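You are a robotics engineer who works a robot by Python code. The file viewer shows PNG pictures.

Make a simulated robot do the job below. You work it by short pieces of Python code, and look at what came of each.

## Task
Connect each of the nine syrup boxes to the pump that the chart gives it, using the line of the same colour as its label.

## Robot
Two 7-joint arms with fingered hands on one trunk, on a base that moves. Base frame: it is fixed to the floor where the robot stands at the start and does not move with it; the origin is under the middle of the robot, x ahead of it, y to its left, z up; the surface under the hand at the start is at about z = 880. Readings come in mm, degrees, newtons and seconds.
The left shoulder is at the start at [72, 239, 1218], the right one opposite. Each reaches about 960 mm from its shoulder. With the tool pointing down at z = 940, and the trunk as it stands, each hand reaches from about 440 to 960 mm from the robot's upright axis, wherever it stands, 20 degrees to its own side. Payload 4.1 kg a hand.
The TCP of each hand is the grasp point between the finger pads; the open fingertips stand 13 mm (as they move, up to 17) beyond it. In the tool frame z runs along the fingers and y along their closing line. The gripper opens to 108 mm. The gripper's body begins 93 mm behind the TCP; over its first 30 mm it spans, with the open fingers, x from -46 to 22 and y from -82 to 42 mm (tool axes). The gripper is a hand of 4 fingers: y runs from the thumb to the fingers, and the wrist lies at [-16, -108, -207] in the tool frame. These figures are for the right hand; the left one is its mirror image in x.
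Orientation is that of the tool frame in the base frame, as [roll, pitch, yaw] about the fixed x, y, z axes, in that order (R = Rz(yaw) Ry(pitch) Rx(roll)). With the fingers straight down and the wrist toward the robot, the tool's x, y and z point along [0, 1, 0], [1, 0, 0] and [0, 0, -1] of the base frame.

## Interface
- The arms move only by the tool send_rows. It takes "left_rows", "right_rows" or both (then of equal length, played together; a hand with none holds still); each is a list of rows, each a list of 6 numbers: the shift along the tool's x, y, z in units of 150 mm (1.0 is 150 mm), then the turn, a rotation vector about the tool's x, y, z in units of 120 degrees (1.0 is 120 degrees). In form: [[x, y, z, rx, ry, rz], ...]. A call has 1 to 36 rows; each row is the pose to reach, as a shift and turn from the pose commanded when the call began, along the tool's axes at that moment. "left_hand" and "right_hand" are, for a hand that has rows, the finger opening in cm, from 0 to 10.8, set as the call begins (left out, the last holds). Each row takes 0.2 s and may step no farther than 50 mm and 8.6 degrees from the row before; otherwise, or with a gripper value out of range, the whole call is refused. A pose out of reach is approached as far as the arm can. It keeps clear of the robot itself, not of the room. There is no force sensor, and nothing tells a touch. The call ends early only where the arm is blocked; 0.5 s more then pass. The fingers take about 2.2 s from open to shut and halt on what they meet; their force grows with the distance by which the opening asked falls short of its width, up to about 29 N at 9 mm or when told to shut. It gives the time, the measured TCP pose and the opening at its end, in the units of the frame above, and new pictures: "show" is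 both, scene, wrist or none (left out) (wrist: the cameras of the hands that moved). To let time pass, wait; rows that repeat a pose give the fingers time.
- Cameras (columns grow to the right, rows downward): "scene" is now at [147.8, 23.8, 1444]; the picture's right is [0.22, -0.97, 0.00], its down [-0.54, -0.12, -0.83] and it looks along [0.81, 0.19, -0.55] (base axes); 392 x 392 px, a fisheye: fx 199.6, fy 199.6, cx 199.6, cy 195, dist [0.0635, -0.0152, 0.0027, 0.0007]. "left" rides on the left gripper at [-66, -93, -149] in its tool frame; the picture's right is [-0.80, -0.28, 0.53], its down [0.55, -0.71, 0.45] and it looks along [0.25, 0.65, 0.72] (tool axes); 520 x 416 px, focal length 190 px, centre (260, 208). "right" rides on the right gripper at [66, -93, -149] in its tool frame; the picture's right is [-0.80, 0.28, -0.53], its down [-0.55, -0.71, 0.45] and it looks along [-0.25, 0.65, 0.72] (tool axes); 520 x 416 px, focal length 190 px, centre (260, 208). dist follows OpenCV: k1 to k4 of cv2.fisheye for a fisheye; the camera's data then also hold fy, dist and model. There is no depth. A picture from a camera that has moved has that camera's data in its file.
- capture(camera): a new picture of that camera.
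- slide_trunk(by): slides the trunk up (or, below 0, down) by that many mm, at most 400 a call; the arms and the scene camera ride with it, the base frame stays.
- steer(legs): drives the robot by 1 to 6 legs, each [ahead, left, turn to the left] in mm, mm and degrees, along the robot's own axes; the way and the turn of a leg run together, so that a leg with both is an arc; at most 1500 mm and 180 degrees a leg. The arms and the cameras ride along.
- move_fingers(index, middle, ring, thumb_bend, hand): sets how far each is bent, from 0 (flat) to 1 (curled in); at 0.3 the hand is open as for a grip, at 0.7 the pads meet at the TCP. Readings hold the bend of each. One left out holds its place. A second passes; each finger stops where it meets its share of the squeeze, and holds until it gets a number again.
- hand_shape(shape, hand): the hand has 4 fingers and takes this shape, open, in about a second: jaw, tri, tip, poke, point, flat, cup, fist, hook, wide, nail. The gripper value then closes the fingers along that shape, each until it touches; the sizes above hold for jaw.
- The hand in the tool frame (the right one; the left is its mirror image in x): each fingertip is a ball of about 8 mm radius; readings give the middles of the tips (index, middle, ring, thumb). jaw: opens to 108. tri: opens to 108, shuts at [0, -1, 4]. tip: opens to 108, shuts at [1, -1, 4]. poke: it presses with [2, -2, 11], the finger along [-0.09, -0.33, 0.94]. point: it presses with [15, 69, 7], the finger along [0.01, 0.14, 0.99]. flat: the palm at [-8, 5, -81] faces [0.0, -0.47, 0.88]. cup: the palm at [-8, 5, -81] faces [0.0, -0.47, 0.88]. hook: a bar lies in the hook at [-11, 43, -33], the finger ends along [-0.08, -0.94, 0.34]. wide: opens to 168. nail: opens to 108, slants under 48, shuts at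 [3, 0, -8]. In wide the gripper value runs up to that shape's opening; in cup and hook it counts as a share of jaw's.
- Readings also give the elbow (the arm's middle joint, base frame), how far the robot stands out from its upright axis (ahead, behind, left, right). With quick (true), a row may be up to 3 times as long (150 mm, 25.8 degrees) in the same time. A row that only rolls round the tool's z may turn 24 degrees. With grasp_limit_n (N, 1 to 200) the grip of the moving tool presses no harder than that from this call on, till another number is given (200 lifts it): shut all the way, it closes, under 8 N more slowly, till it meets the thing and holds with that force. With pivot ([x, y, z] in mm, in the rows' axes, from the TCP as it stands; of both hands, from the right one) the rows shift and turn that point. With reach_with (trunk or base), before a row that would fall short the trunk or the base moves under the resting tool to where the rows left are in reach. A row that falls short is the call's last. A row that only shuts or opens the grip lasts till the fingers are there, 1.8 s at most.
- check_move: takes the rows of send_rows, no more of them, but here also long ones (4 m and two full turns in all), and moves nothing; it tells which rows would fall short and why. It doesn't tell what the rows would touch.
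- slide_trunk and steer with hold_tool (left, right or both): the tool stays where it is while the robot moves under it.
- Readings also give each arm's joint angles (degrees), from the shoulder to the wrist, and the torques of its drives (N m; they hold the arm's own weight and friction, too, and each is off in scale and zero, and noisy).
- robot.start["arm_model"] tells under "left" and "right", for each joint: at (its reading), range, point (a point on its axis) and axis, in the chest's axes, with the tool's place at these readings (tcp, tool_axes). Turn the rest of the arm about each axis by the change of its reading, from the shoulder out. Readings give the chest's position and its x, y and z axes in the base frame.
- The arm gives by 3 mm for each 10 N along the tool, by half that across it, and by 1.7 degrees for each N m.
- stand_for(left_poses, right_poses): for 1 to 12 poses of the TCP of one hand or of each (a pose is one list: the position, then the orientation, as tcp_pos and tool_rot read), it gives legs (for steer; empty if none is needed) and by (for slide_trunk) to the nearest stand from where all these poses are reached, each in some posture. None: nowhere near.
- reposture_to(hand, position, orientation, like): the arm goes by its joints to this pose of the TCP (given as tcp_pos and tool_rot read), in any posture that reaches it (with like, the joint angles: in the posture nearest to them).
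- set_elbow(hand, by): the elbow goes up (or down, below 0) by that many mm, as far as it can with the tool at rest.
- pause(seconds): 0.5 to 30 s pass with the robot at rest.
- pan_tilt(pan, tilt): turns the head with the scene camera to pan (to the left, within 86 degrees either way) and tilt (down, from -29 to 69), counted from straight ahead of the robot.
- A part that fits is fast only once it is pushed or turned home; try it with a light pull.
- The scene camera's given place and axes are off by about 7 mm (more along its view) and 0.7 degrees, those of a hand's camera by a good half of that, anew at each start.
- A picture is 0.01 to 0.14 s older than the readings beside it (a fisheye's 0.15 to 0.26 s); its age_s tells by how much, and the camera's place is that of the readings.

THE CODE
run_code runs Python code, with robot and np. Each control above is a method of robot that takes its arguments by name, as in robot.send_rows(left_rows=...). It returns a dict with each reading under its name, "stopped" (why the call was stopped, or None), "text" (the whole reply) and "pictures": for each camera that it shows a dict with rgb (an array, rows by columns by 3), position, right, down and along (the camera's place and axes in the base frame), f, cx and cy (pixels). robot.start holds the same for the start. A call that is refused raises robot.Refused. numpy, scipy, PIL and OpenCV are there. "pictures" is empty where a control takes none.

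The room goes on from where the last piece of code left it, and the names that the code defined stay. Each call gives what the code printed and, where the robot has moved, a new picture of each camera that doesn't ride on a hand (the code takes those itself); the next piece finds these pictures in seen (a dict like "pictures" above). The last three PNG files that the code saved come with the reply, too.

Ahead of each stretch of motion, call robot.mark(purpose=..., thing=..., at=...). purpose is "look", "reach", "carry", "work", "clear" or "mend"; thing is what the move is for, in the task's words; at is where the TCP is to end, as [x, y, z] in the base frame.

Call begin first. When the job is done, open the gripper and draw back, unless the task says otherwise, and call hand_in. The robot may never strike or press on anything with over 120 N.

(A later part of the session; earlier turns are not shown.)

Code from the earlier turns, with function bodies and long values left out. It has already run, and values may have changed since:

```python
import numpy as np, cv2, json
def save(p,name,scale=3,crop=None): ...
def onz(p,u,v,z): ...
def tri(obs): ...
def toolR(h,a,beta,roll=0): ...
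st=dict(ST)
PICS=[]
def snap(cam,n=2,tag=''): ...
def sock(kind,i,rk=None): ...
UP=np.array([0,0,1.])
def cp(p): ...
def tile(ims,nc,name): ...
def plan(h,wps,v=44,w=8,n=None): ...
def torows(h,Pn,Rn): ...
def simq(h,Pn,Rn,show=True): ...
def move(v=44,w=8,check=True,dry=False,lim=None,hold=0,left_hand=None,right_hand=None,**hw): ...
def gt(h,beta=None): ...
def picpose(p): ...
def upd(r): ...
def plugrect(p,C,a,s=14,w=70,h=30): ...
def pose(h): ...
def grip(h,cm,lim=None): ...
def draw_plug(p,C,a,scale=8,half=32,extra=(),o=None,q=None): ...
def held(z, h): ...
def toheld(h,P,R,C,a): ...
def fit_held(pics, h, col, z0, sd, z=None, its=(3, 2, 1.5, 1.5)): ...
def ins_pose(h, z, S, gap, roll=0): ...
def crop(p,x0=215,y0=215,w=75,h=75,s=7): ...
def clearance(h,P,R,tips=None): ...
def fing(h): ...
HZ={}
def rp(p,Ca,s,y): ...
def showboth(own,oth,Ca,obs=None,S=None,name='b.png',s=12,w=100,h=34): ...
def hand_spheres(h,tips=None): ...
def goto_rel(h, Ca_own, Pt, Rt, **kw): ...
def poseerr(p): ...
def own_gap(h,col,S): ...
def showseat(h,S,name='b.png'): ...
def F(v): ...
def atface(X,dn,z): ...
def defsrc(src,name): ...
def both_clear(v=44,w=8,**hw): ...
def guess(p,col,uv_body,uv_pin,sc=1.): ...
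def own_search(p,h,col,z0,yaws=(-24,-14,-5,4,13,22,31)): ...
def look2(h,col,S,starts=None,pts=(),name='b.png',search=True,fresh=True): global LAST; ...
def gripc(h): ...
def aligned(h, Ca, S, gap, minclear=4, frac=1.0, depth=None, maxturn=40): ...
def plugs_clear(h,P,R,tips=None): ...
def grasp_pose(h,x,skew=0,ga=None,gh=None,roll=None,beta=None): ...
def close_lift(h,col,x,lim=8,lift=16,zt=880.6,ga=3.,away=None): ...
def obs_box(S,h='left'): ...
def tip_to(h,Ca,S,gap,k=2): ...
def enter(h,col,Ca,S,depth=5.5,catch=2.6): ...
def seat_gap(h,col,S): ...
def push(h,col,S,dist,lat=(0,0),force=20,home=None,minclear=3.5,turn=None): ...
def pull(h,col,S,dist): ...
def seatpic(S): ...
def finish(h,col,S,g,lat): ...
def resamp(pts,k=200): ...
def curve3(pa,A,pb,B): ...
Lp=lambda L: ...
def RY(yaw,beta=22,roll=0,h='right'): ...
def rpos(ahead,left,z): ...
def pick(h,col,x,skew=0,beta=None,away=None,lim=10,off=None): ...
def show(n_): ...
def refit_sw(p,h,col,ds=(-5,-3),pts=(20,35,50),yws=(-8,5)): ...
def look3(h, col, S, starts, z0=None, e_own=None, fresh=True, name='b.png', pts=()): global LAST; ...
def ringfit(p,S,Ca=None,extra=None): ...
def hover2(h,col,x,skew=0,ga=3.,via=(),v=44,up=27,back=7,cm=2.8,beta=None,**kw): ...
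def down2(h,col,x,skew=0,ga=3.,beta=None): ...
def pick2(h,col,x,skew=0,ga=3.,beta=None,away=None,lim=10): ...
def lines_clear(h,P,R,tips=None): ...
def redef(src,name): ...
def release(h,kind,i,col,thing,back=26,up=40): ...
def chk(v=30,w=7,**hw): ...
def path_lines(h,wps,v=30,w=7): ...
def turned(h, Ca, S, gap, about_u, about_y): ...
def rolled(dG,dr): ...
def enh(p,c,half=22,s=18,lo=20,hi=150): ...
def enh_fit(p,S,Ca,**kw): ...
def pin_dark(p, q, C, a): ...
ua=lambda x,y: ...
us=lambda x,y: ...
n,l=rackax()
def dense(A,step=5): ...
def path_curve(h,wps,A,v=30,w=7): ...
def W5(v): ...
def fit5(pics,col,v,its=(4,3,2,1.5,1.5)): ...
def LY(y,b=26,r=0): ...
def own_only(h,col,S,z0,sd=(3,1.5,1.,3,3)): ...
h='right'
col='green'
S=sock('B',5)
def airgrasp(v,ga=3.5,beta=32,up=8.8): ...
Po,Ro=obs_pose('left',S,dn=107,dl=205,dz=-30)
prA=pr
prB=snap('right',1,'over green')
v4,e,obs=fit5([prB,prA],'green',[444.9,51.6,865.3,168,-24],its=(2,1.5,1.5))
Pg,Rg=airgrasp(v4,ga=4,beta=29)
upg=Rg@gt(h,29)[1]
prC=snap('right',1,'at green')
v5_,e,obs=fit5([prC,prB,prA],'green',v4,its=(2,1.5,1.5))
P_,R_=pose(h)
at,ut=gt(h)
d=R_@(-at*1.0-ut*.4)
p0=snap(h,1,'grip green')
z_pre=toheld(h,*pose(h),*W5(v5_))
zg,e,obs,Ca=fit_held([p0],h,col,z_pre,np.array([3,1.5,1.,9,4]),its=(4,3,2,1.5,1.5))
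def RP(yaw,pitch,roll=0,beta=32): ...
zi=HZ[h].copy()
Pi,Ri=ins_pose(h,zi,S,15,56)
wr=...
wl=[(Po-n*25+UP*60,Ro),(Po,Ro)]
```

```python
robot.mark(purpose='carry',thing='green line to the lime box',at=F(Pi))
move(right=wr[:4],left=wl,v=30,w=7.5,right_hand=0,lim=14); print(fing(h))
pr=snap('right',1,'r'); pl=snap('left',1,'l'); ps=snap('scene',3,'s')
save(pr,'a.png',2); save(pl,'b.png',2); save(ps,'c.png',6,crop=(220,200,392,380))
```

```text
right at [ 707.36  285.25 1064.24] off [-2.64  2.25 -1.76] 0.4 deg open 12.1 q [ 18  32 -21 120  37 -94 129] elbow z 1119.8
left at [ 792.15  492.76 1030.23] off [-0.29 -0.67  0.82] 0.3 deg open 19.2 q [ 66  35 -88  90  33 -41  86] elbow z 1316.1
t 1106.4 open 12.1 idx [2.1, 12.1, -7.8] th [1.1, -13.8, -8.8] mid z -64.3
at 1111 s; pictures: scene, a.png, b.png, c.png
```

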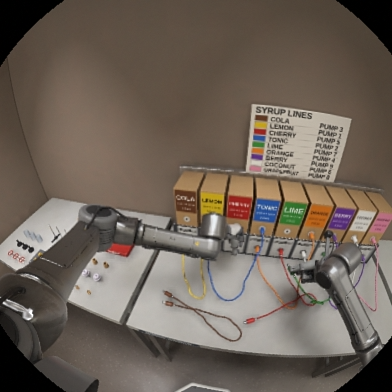

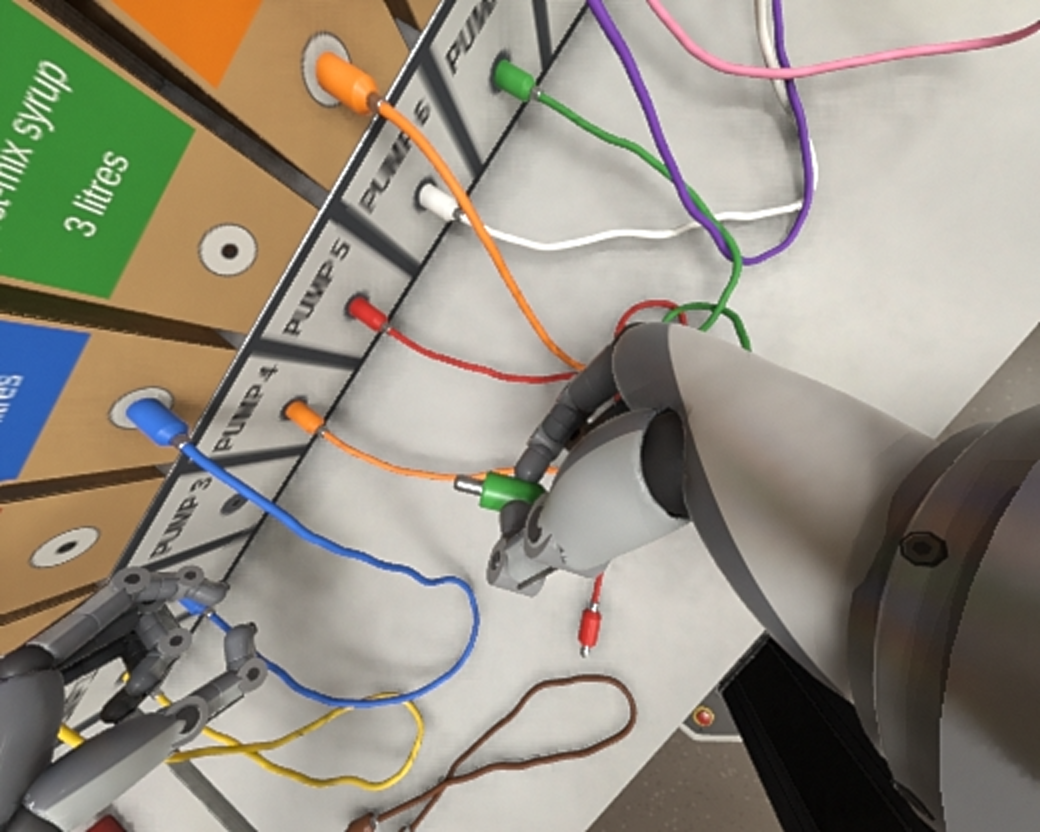

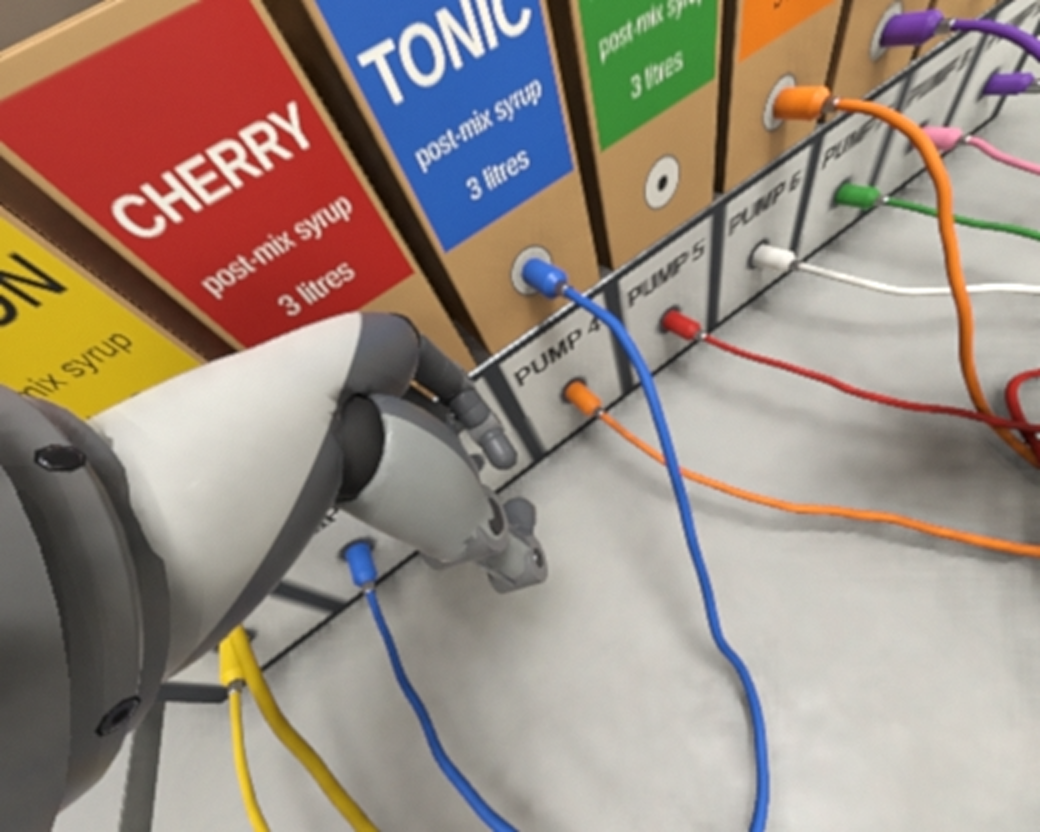

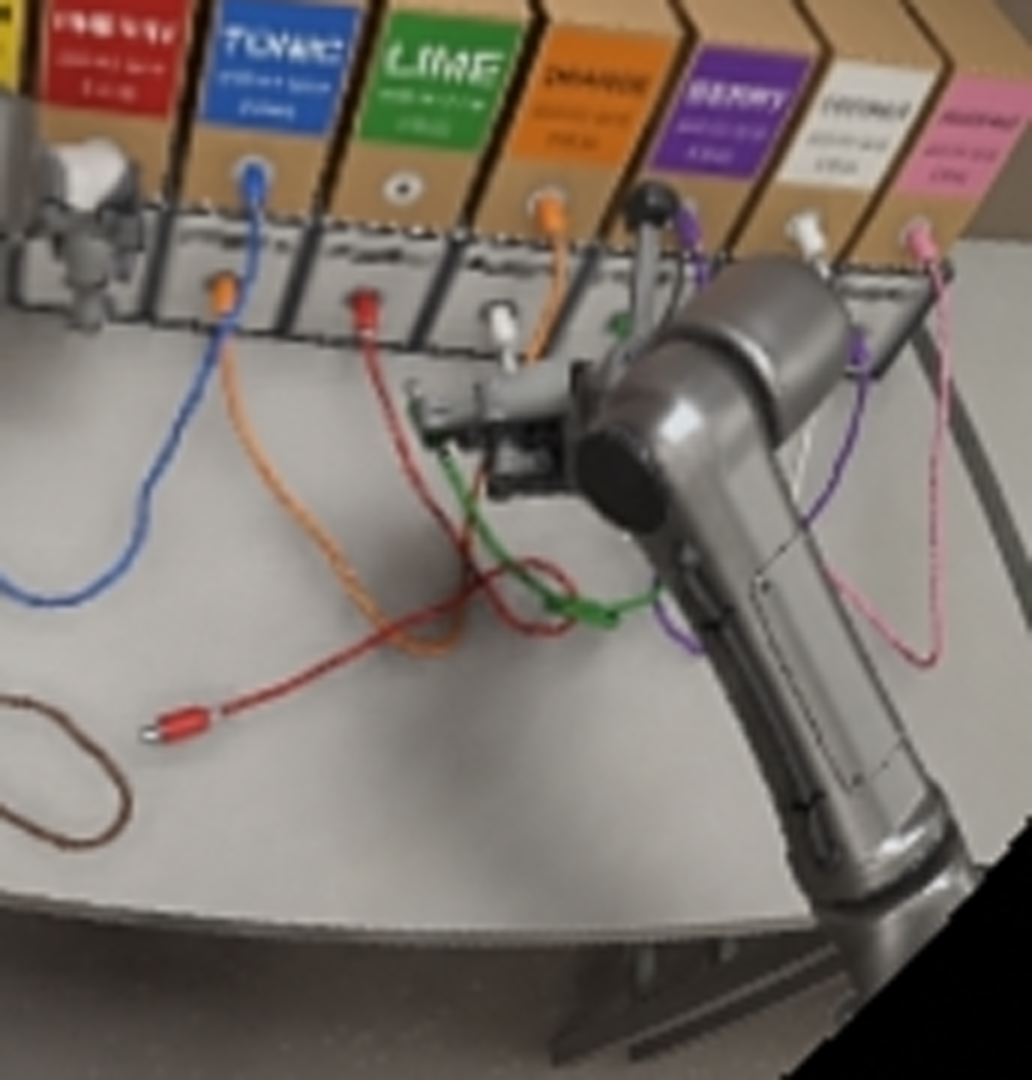

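```python
p1=snap(h,2,'own green'); print(fing(h))
sc,z0,_,_=own_search(p1,h,col,HZ[h].copy()); print(sc,z0)
z1,e,obs,Ca=fit_held([p1],h,col,z0,np.array([3,2,3,9,10]),its=(3,2,1.5,1.5)); print(z1,e)
pb_=[p_ for p_ in PICS if p_['tag']=='own blue'][-9]
tile([crop(p_,220,215,64,64,9) for p_ in (p0,p1,pb_)],3,'a.png'); print(pb_['st']['right_fingertips'],pb_['st']['time_s'])
```

```text
t 1106.4 open 12.1 idx [2.1, 12.1, -7.8] th [1.1, -13.8, -8.8] mid z -64.3
5.666988370725431 [  1.79  -3.01   8.3  -31.68   4.  ]
[  2.22  -3.17   8.38 -33.43   3.23] 0.5674602914055021
[[2.2, 14.1, -6.8], [-9.1, -3.0, -63.0], [-27.6, -4.0, -71.2], [0.6, -14.9, -9.3]] 945.4
at 1115 s; pictures: a.png
```

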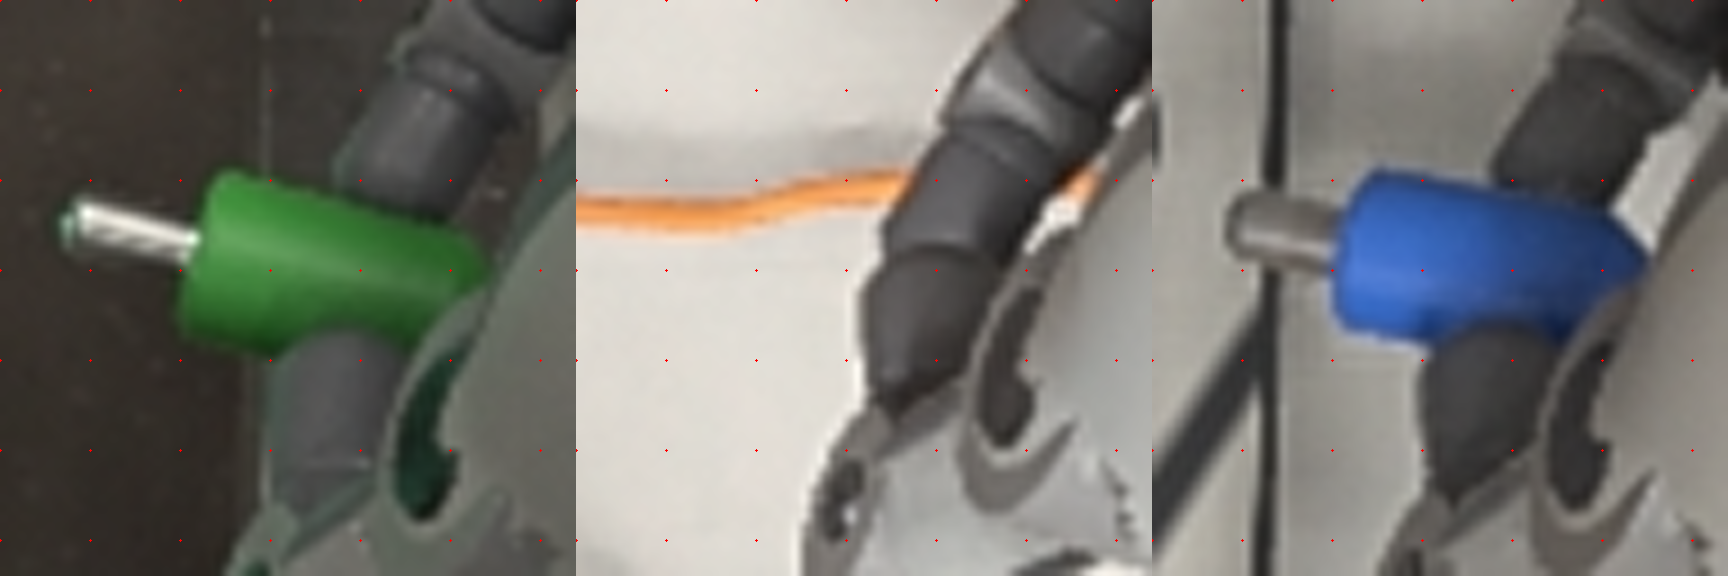

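```python
pr=snap('right',2,'r'); pl=snap('left',2,'l'); ps=snap('scene',3,'s')
save(pr,'a.png',2); save(pl,'b.png',2); save(ps,'c.png',6,crop=(220,200,392,380))
```

```text
at 1115 s; pictures: a.png, b.png, c.png
```

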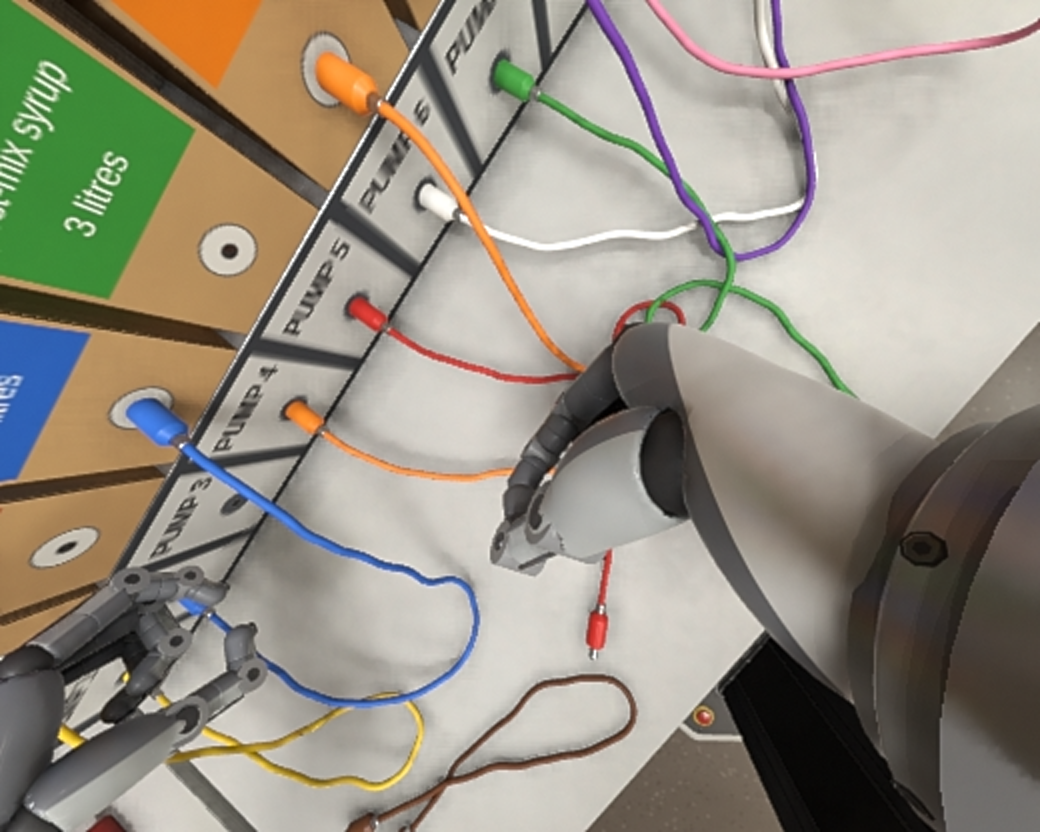

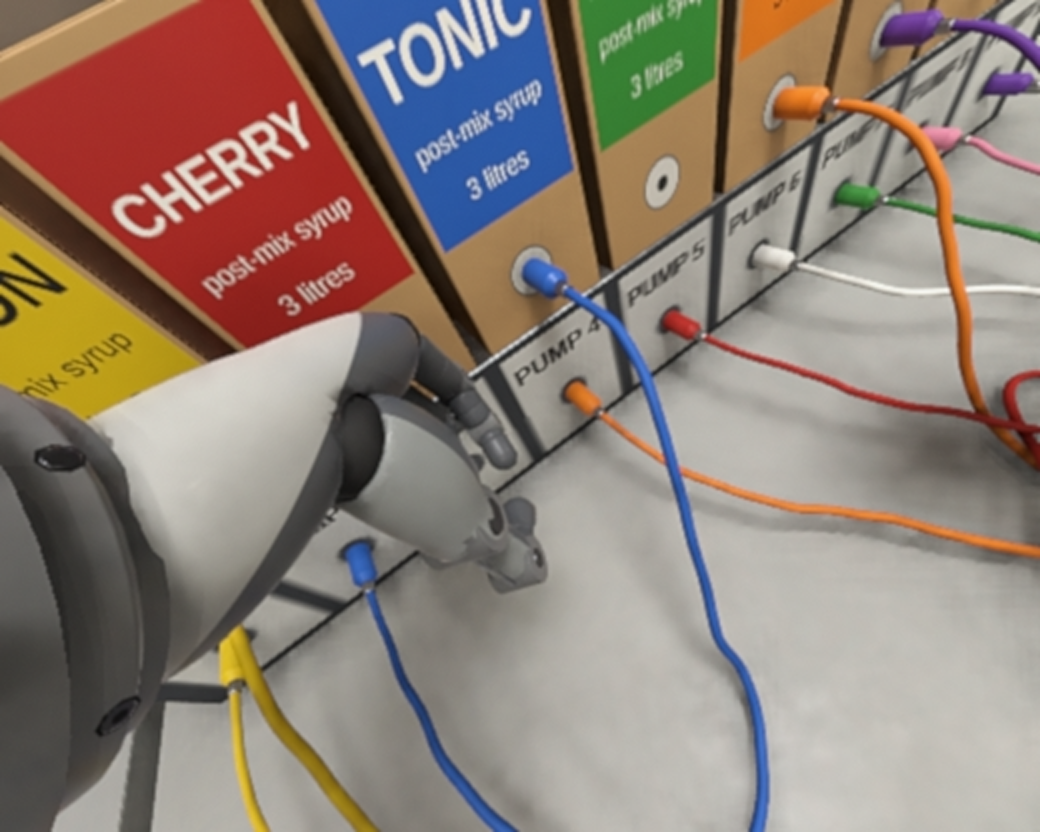

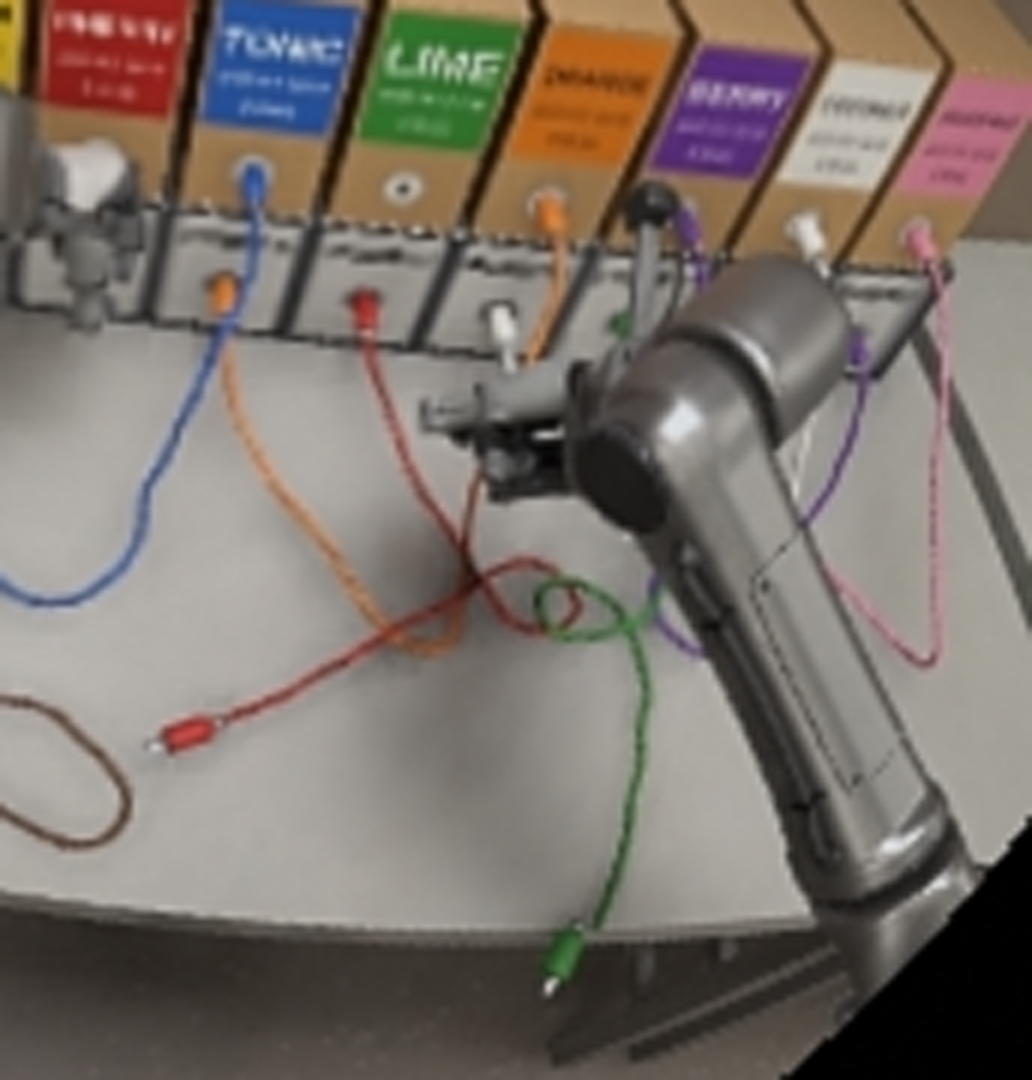

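```python
q_=cp(ps); pts=[onz(q_,220+u/6,200+v/6,z_) for u,v,z_ in ((583,925,884),(567,952,880),(549,990,872))]; print(np.round(pts))
ye=np.degrees(np.arctan2(*(pts[2]-pts[0])[1::-1])); print(ye)
vg=np.r_[pts[1],ye,-12]
Pg,Rg=airgrasp(vg,ga=4,beta=29); upg=Rg@gt(h,29)[1]
wr=[(np.array([590,215,1040.]),RP(78,0,22)),(np.array([500,150,995.]),RP(122,-5,5)),(Pg+upg*50+UP*10,Rg)]
print(chk(40,8.4,right=wr))
robot.mark(purpose='mend',thing="green line's plug, which slipped",at=F(Pg))
move(right=wr,v=40,w=8.4,right_hand=3.0)
prA=snap('right',2,'over green'); psA=snap('scene',4,'s'); save(prA,'a.png',2); save(psA,'b.png',12,crop=(290,320,370,390))
```

```text
[[487. 103. 884.]
 [470. 111. 880.]
 [446. 117. 872.]]
160.83074424656974
19 rows: every row is in reach
right at [466.58 110.78 933.23] off [ 1.43 -1.52  2.1 ] 0.3 deg open 29.2 q [ -3  74 -33 120  94 -46 -39] elbow z 1297.2
at 1120 s; pictures: scene, a.png, b.png
```

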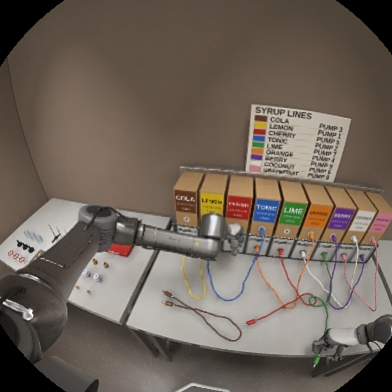

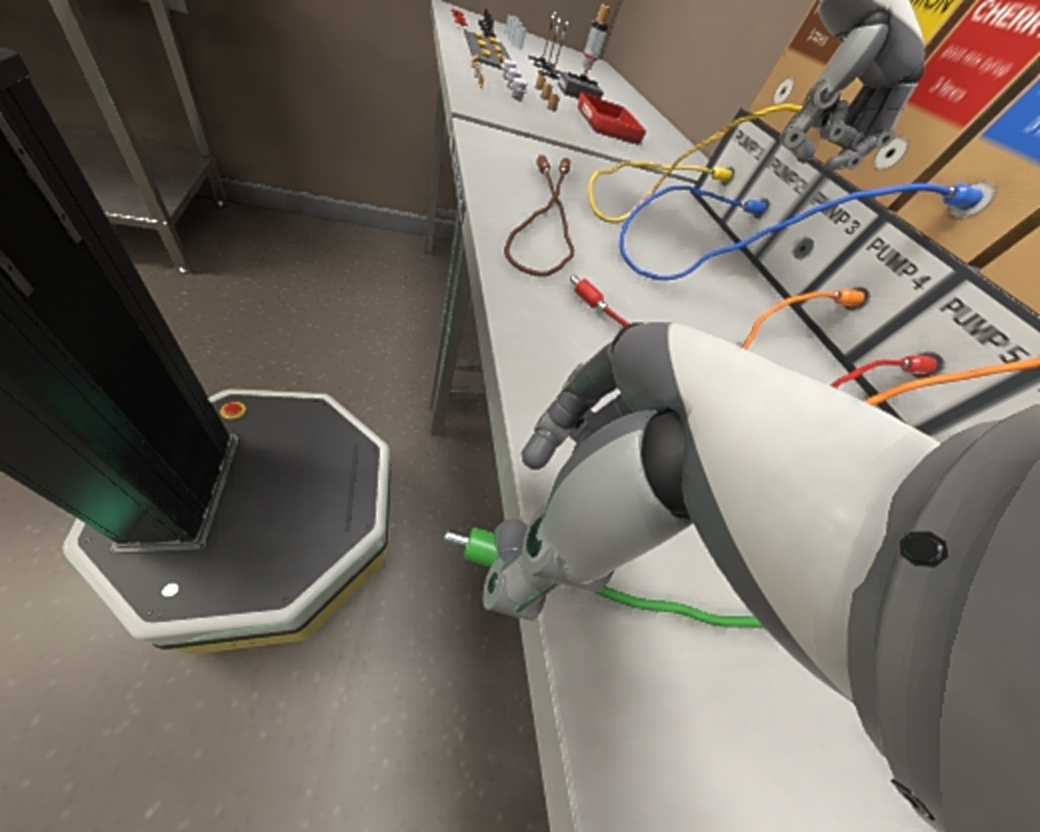

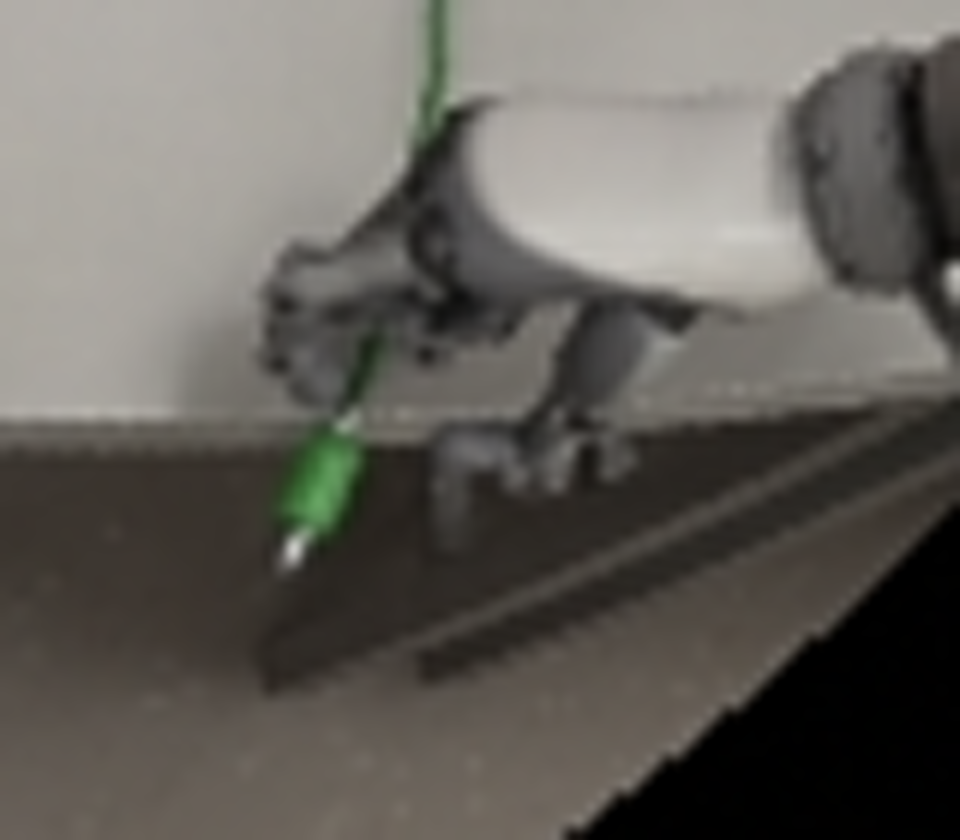

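```python
Xt,rr=tri([(cp(prA),445/2,536/2),(cp(psA),290+285/12,320+572/12)]); print('pin end',Xt,rr)
Xf,rr=tri([(cp(prA),468/2,542/2),(cp(psA),290+303/12,320+530/12)]); print('front',Xf,rr)
for pt in (-5,-15):
    v1,e,obs=fit5([prA,psA],'green',np.r_[Xt+[26,-9,4],161,pt],its=(2.5,2,1.5,1.5)); print(v1,e)
tile([plugrect(p_,*W5(v1),s=8,w=90,h=30) for p_ in (prA,psA)],1,'a.png')
C,a=W5(v1); print('edge dist of centre',(sock('P',5)-C)@n-475)
```

```text
pin end [436.72 108.96 877.97] [array([-1.1,  0.2]), array([-0. , -0.3])]
front [449.8  105.36 880.71] [array([-1.1,  0.2]), array([ 0. , -0.4])]
[464.73 101.81 882.22 157.11 -21.26] 0.4551349120889138
[464.73 101.81 882.22 157.15 -21.2 ] 0.455605044858722
edge dist of centre 7.935388579624146
at 1120 s; pictures: a.png
```

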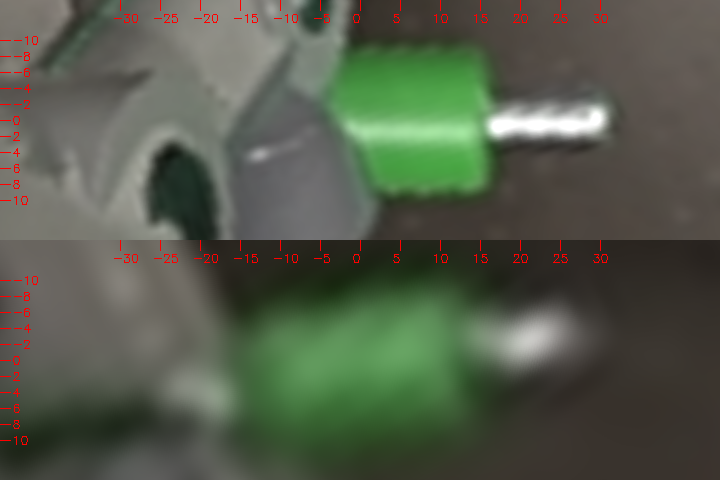

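```python
vg=np.array([462.3,102,883.,164,-12])
Pg,Rg=airgrasp(vg,ga=4,beta=29); upg=Rg@gt(h,29)[1]; print(Pg,clearance(h,Pg,Rg))
move(right=[(Pg+upg*19+W5(vg)[1]*-3,Rg)],v=18,w=5)
prB=snap('right',2,'over green')
for pt in (-8,-16):
    v2,e,obs=fit5([prB,prA],'green',np.r_[vg[:4],pt],its=(2.5,2,1.5,1.5)); print(v2,e)
tile([plugrect(p_,*W5(v2),s=8,w=90,h=30) for p_ in (prB,prA)],1,'a.png'); save(prB,'b.png',6,crop=(200,200,320,310))
```

```text
[467.82 100.42 875.22] (np.float64(398.9), np.float64(-5.1))
right at [465.12 102.16 893.02] off [-1.72  1.46 -1.41] 0.3 deg open 29.2 q [ -1  69 -36 113  96 -49 -48] elbow z 1269.5
[462.46 102.55 881.82 164.61  -2.98] 0.4110907715934522
[462.73 102.47 881.82 162.86  -6.75] 0.3070595223396899
at 1121 s; pictures: scene, a.png, b.png
```

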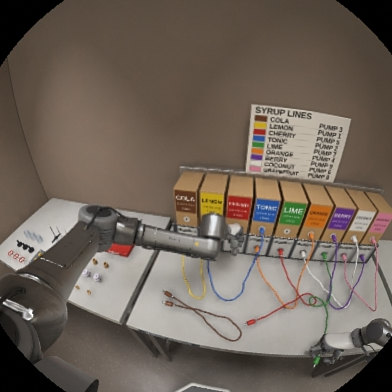

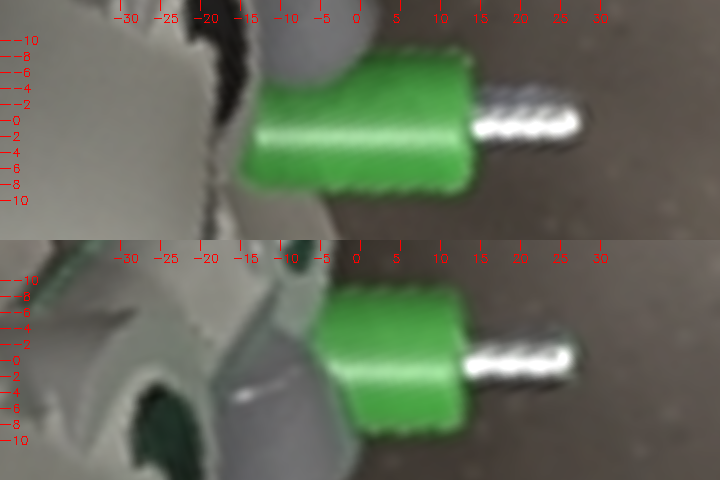

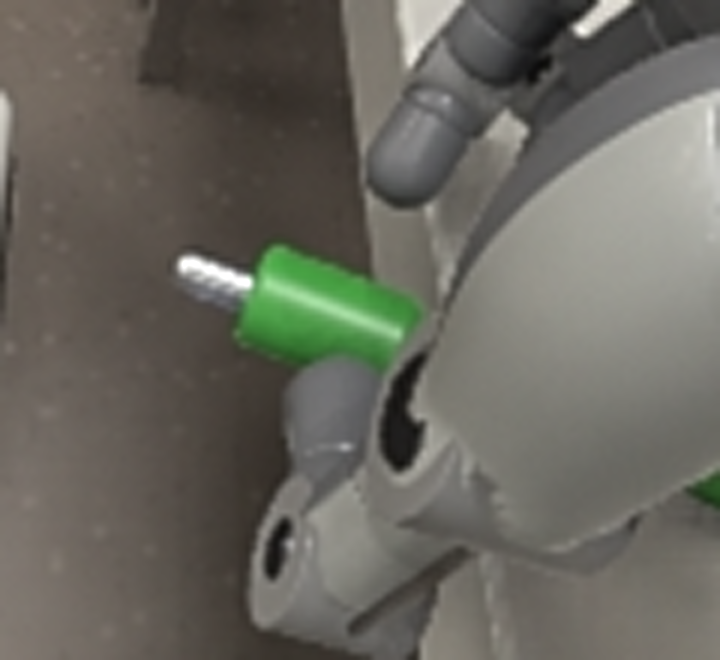

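```python
v2=np.array([462.7,102.5,881.8,163,-7.])
C,a=W5(v2); Rg=RP(179,-10,0,31); at,ut=gt(h,31)
Gp=C-a*5.2; Pg=Gp-Rg@(-2.7*at+9.9*ut+np.array([0,-.5,0])); upg=Rg@ut
c_,r_=hand_spheres(h); W_=Pg+c_@Rg.T; dface=(sock('P',5)-W_)@n
print(Pg,'table clear',np.round(np.sort(np.hypot(np.maximum(dface-470,0),np.maximum(W_[:,2]-880,0))-r_)[:4],1))
move(right=[(Pg+upg*12-n*1.5,Rg),(Pg,Rg)],v=9,w=5,right_hand=2.8)
prC=snap('right',1,'at green'); v3,e,obs=fit5([prC,prB,prA],'green',v2,its=(2,1.5,1.5)); z_pre=toheld(h,*pose(h),*W5(v3)); print(v3,e,z_pre,fing(h))
tile([draw_plug(prC,*W5(v3),8,40,o=obs[0])],1,'a.png')
```

```text
[466.7  101.51 872.22] table clear [-0.9 -0.8  1.7  2.4]
right at [468.71  99.89 873.05] off [ 2.   -1.62  0.83] 0.1 deg open 28.1 q [  7  64 -40 104 100 -63 -60] elbow z 1245.5
[463.46 104.39 877.43 166.76  -0.4 ] 0.447529815602178 [ 4.41  4.4   5.31 12.36 10.51] t 1122.1 open 28.1 idx [2.0, 22.1, -7.4] th [-0.3, -22.7, -9.2] mid z -51.1
at 1122 s; pictures: scene, a.png
```

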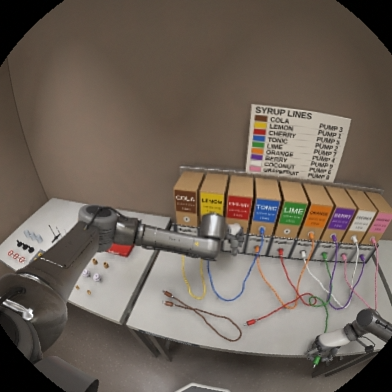

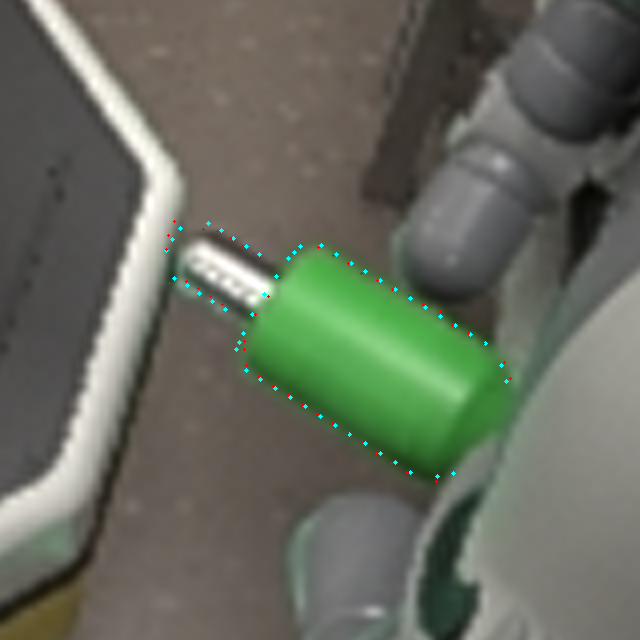

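```python
def depthcue(h,col,z0,sd=(3,2,1.2,9,5)):
    p=snap(h,1,'grip '+col); z,e,obs,Ca=fit_held([p],h,col,np.array(z0,float),np.array(sd,float),its=(4,3,2,1.5,1.5))
    tp=np.array(st[h+'_fingertips']); mid=(tp[0]+tp[3])/2; at,ut=gt(h); P_,R_=picpose(p); cam=R_.T@(cp(p)['position']-P_)
    c,a=held(z,h); G=c+a*((mid-c)@at)/(a@at); ry=G-cam; ry/=np.linalg.norm(ry); G2=G+ry*(mid[1]-G[1])/ry[1]
    print('fit',z,'%.2f'%e,'| tips apart %.1f open %.1f | plug axis deeper than tips by %.1f'%(np.linalg.norm(tp[0]-tp[3]),st[h+'_opening'],(G2-mid)@ut))
    z2=z.copy(); dd=G2-G; z2[0]+=dd@at; z2[1]+=dd[1]; z2[2]+=dd@ut
    return z2,float((G2-mid)@ut),draw_plug(p,*Ca,8,34,o=obs[0],q=obs[0]['q'])
P_,R_=pose(h); d=R_@np.array([0,1.5,0])-n*1.5
upd(robot.send_rows(right_rows=torows(h,[P_+d]*6,[R_]*6),right_hand=0,grasp_limit_n=5)); print(pose(h)[0],fing(h))
zg,dep,im=depthcue(h,col,[3,0,9.5,9,4]); print(zg); tile([im],1,'a.png')
```

```text
[467.17 103.58 873.47] t 1123.8 open 14.8 idx [1.9, 15.7, -7.5] th [0.7, -15.8, -9.2] mid z -58.8
fit [ 2.47  0.33  8.07  8.7  10.84] 0.35 | tips apart 31.6 open 14.8 | plug axis deeper than tips by -1.7
[ 2.58  0.84  7.19  8.7  10.84]
at 1124 s; pictures: scene, a.png
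```

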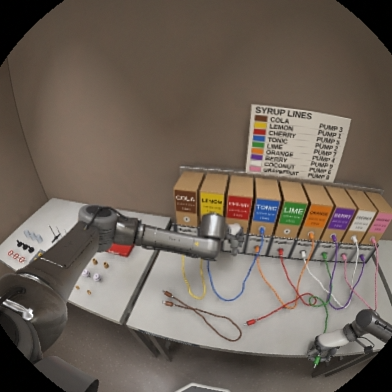

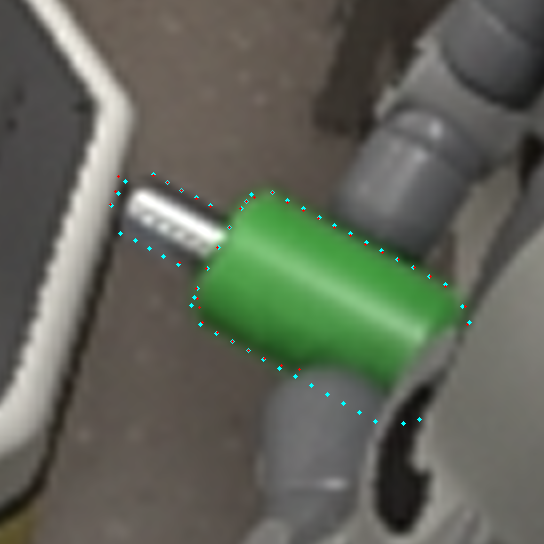

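```python
def cue(p,col,z0,h='right'):
    z,e,obs,Ca=fit_held([p],h,col,np.array(z0,float),np.array((3,2,1.2,9,5.)),its=(4,3,2,1.5,1.5))
    tp=np.array(p['st'][h+'_fingertips']); mid=(tp[0]+tp[3])/2; at,ut=gt(h); P_,R_=picpose(p); cam=R_.T@(cp(p)['position']-P_)
    c,a=held(z,h); G=c+a*((mid-c)@at)/(a@at); ry=G-cam; ry/=np.linalg.norm(ry); G2=G+ry*(mid[1]-G[1])/ry[1]
    print(p['id'],p['tag'],p['st']['time_s'],z,'%.2f'%e,'| apart %.1f open %.1f | deeper %.1f'%(np.linalg.norm(tp[0]-tp[3]),p['st'][h+'_opening'],(G2-mid)@ut))
for p_ in PICS:
    if p_['cam']=='right' and p_['tag'].startswith('grip ') and p_['st']['time_s']>560:
        c_=p_['tag'].split()[1]
        try: cue(p_,c_,[3,0,8.8,3,0])
        except Exception as e: print(p_['id'],e)
```

```text
410 grip purple 695.5 [ -0.16  -0.42   6.57 -10.48  -0.63] 0.35 | apart 29.3 open 13.5 | deeper 0.6
450 grip orange 743.6 [ 3.12  0.37  9.41 14.29 -0.93] 0.35 | apart 33.0 open 18.0 | deeper 0.8
485 grip orange 786.2 [ 3.43 -0.54  9.69  7.33  0.38] 0.29 | apart 30.5 open 16.8 | deeper 2.3
519 grip red 810.2 [ 2.85  0.02  7.6   6.78 -1.43] 0.27 | apart 29.9 open 15.2 | deeper 1.8
545 grip blue 833.6 [2.79 0.05 7.6  1.18 0.38] 0.24 | apart 27.5 open 13.0 | deeper 0.7
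571 grip yellow 871.1 [ 2.29 -0.38  9.03 10.58 -0.62] 0.25 | apart 30.3 open 14.7 | deeper -0.7
605 grip yellow 893.8 [ 3.66 -0.56  9.75  9.88 -1.13] 0.21 | apart 30.9 open 15.6 | deeper -0.0
645 grip blue 936.0 [ 1.67  0.22  6.7   0.97 -2.32] 0.36 | apart 28.4 open 10.7 | deeper 0.9
647 grip blue 940.4 [ 3.22 -0.54  7.11 -0.44 -0.83] 0.27 | apart 29.7 open 16.1 | deeper 0.5
730 grip green 1101.5 [ 2.77 -2.61  7.77 -0.84  2.21] 0.25 | apart 28.2 open 14.6 | deeper -2.6
742 grip green 1123.8 [ 1.75  0.38  7.45 14.12  1.42] 0.17 | apart 31.6 open 14.8 | deeper -1.9
at 1124 s; pictures: none, as the robot has not moved
```

```python
grip(h,2.3); P_,R_=pose(h); at,ut=gt(h); d=R_@(-ut*2.2-at*.6)
upd(robot.send_rows(right_rows=torows(h,[P_+d]*2,[R_]*2))); print(pose(h)[0]-P_)
upd(robot.send_rows(right_rows=[[0]*6]*5,right_hand=0,grasp_limit_n=5)); print(pose(h)[0],fing(h))
zg,dep,im=depthcue(h,col,[2.5,0,9.5,12,2]); print(zg); tile([im],1,'a.png')
```

```text
right opening 22.5 tips [[1.7, 18.7, -6.8], [-10.1, -3.8, -51.7], [-26.5, -8.0, -60.5], [0.6, -20.3, -8.9]] t 1125.3
[ 0.37 -0.13 -2.35]
[467.52 103.31 871.1 ] t 1127.5 open 14.6 idx [2.1, 15.0, -6.9] th [0.7, -15.8, -8.7] mid z -61.2
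fit [ 1.91  1.85  9.24 16.33 -3.4 ] 0.20 | tips apart 30.9 open 14.6 | plug axis deeper than tips by 3.6
[ 1.72  1.02 10.63 16.33 -3.4 ]
at 1128 s; pictures: scene, a.png
```

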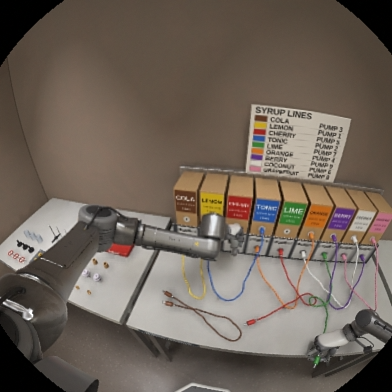

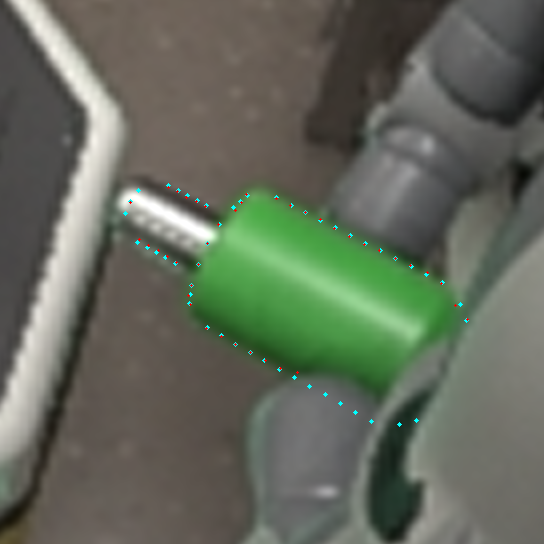

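```python
HZ[h]=np.array([2.2,-.4,9.5,2,0.])
zi=np.array([2.4,-.5,9.2,-4,0]); Pi,Ri=ins_pose(h,zi,S,15,56)
P_,R_=pose(h)
wr=[(P_+np.array([-2,8,40.]),RP(168,-6)),(np.array([500,165,985.]),RP(120,0,5)),(np.array([590,235,1040.]),RP(75,0,22)),(np.array([710,283,1066.]),RP(30,0,45)),(Pi-n*55+UP*4,Ri),(Pi,Ri)]
robot.mark(purpose='carry',thing='green line to the lime box',at=F(Pi))
move(right=wr,v=32,w=7.8,right_hand=0,lim=12); print(fing(h))
Ca=look2(h,col,S,starts=np.arange(-30,31,10))
save(LAST[0],'a.png',2); save(LAST[1],'c.png',2); print(HZ[h])
```

```text
right at [ 879.23  306.84 1055.93] off [-0.78  1.01  1.94] 0.5 deg open 10.6 q [ 36  23 -19  86  35 -85 144] elbow z 1160.6
t 1133.4 open 10.6 idx [2.3, 12.8, -7.9] th [1.2, -13.0, -9.0] mid z -62.8
own 29.2 [ 2.17  3.75 10.51 -4.65  0.46]
rings ([0.0, -0.4, -0.66], 48) ([-0.1, 0.23, -0.79], 48)
  score 64.0 [28.2 18.5] [ 1.4   1.41 14.1  -5.92  3.79]
  score 61.4 [25.  18.8] [ 1.47  1.4  14.16 -6.02  3.82]
  score 36.2 [25.8  3.3] [  2.16   2.7   12.28 -12.57  13.21]
pin end: gap 17.6 left -4.5 up 5.0 | yaw -2.0 pitch 3.9
[ 1.4   1.41 14.1  -5.92  3.79]
at 1134 s; pictures: scene, b.png, a.png, c.png
```

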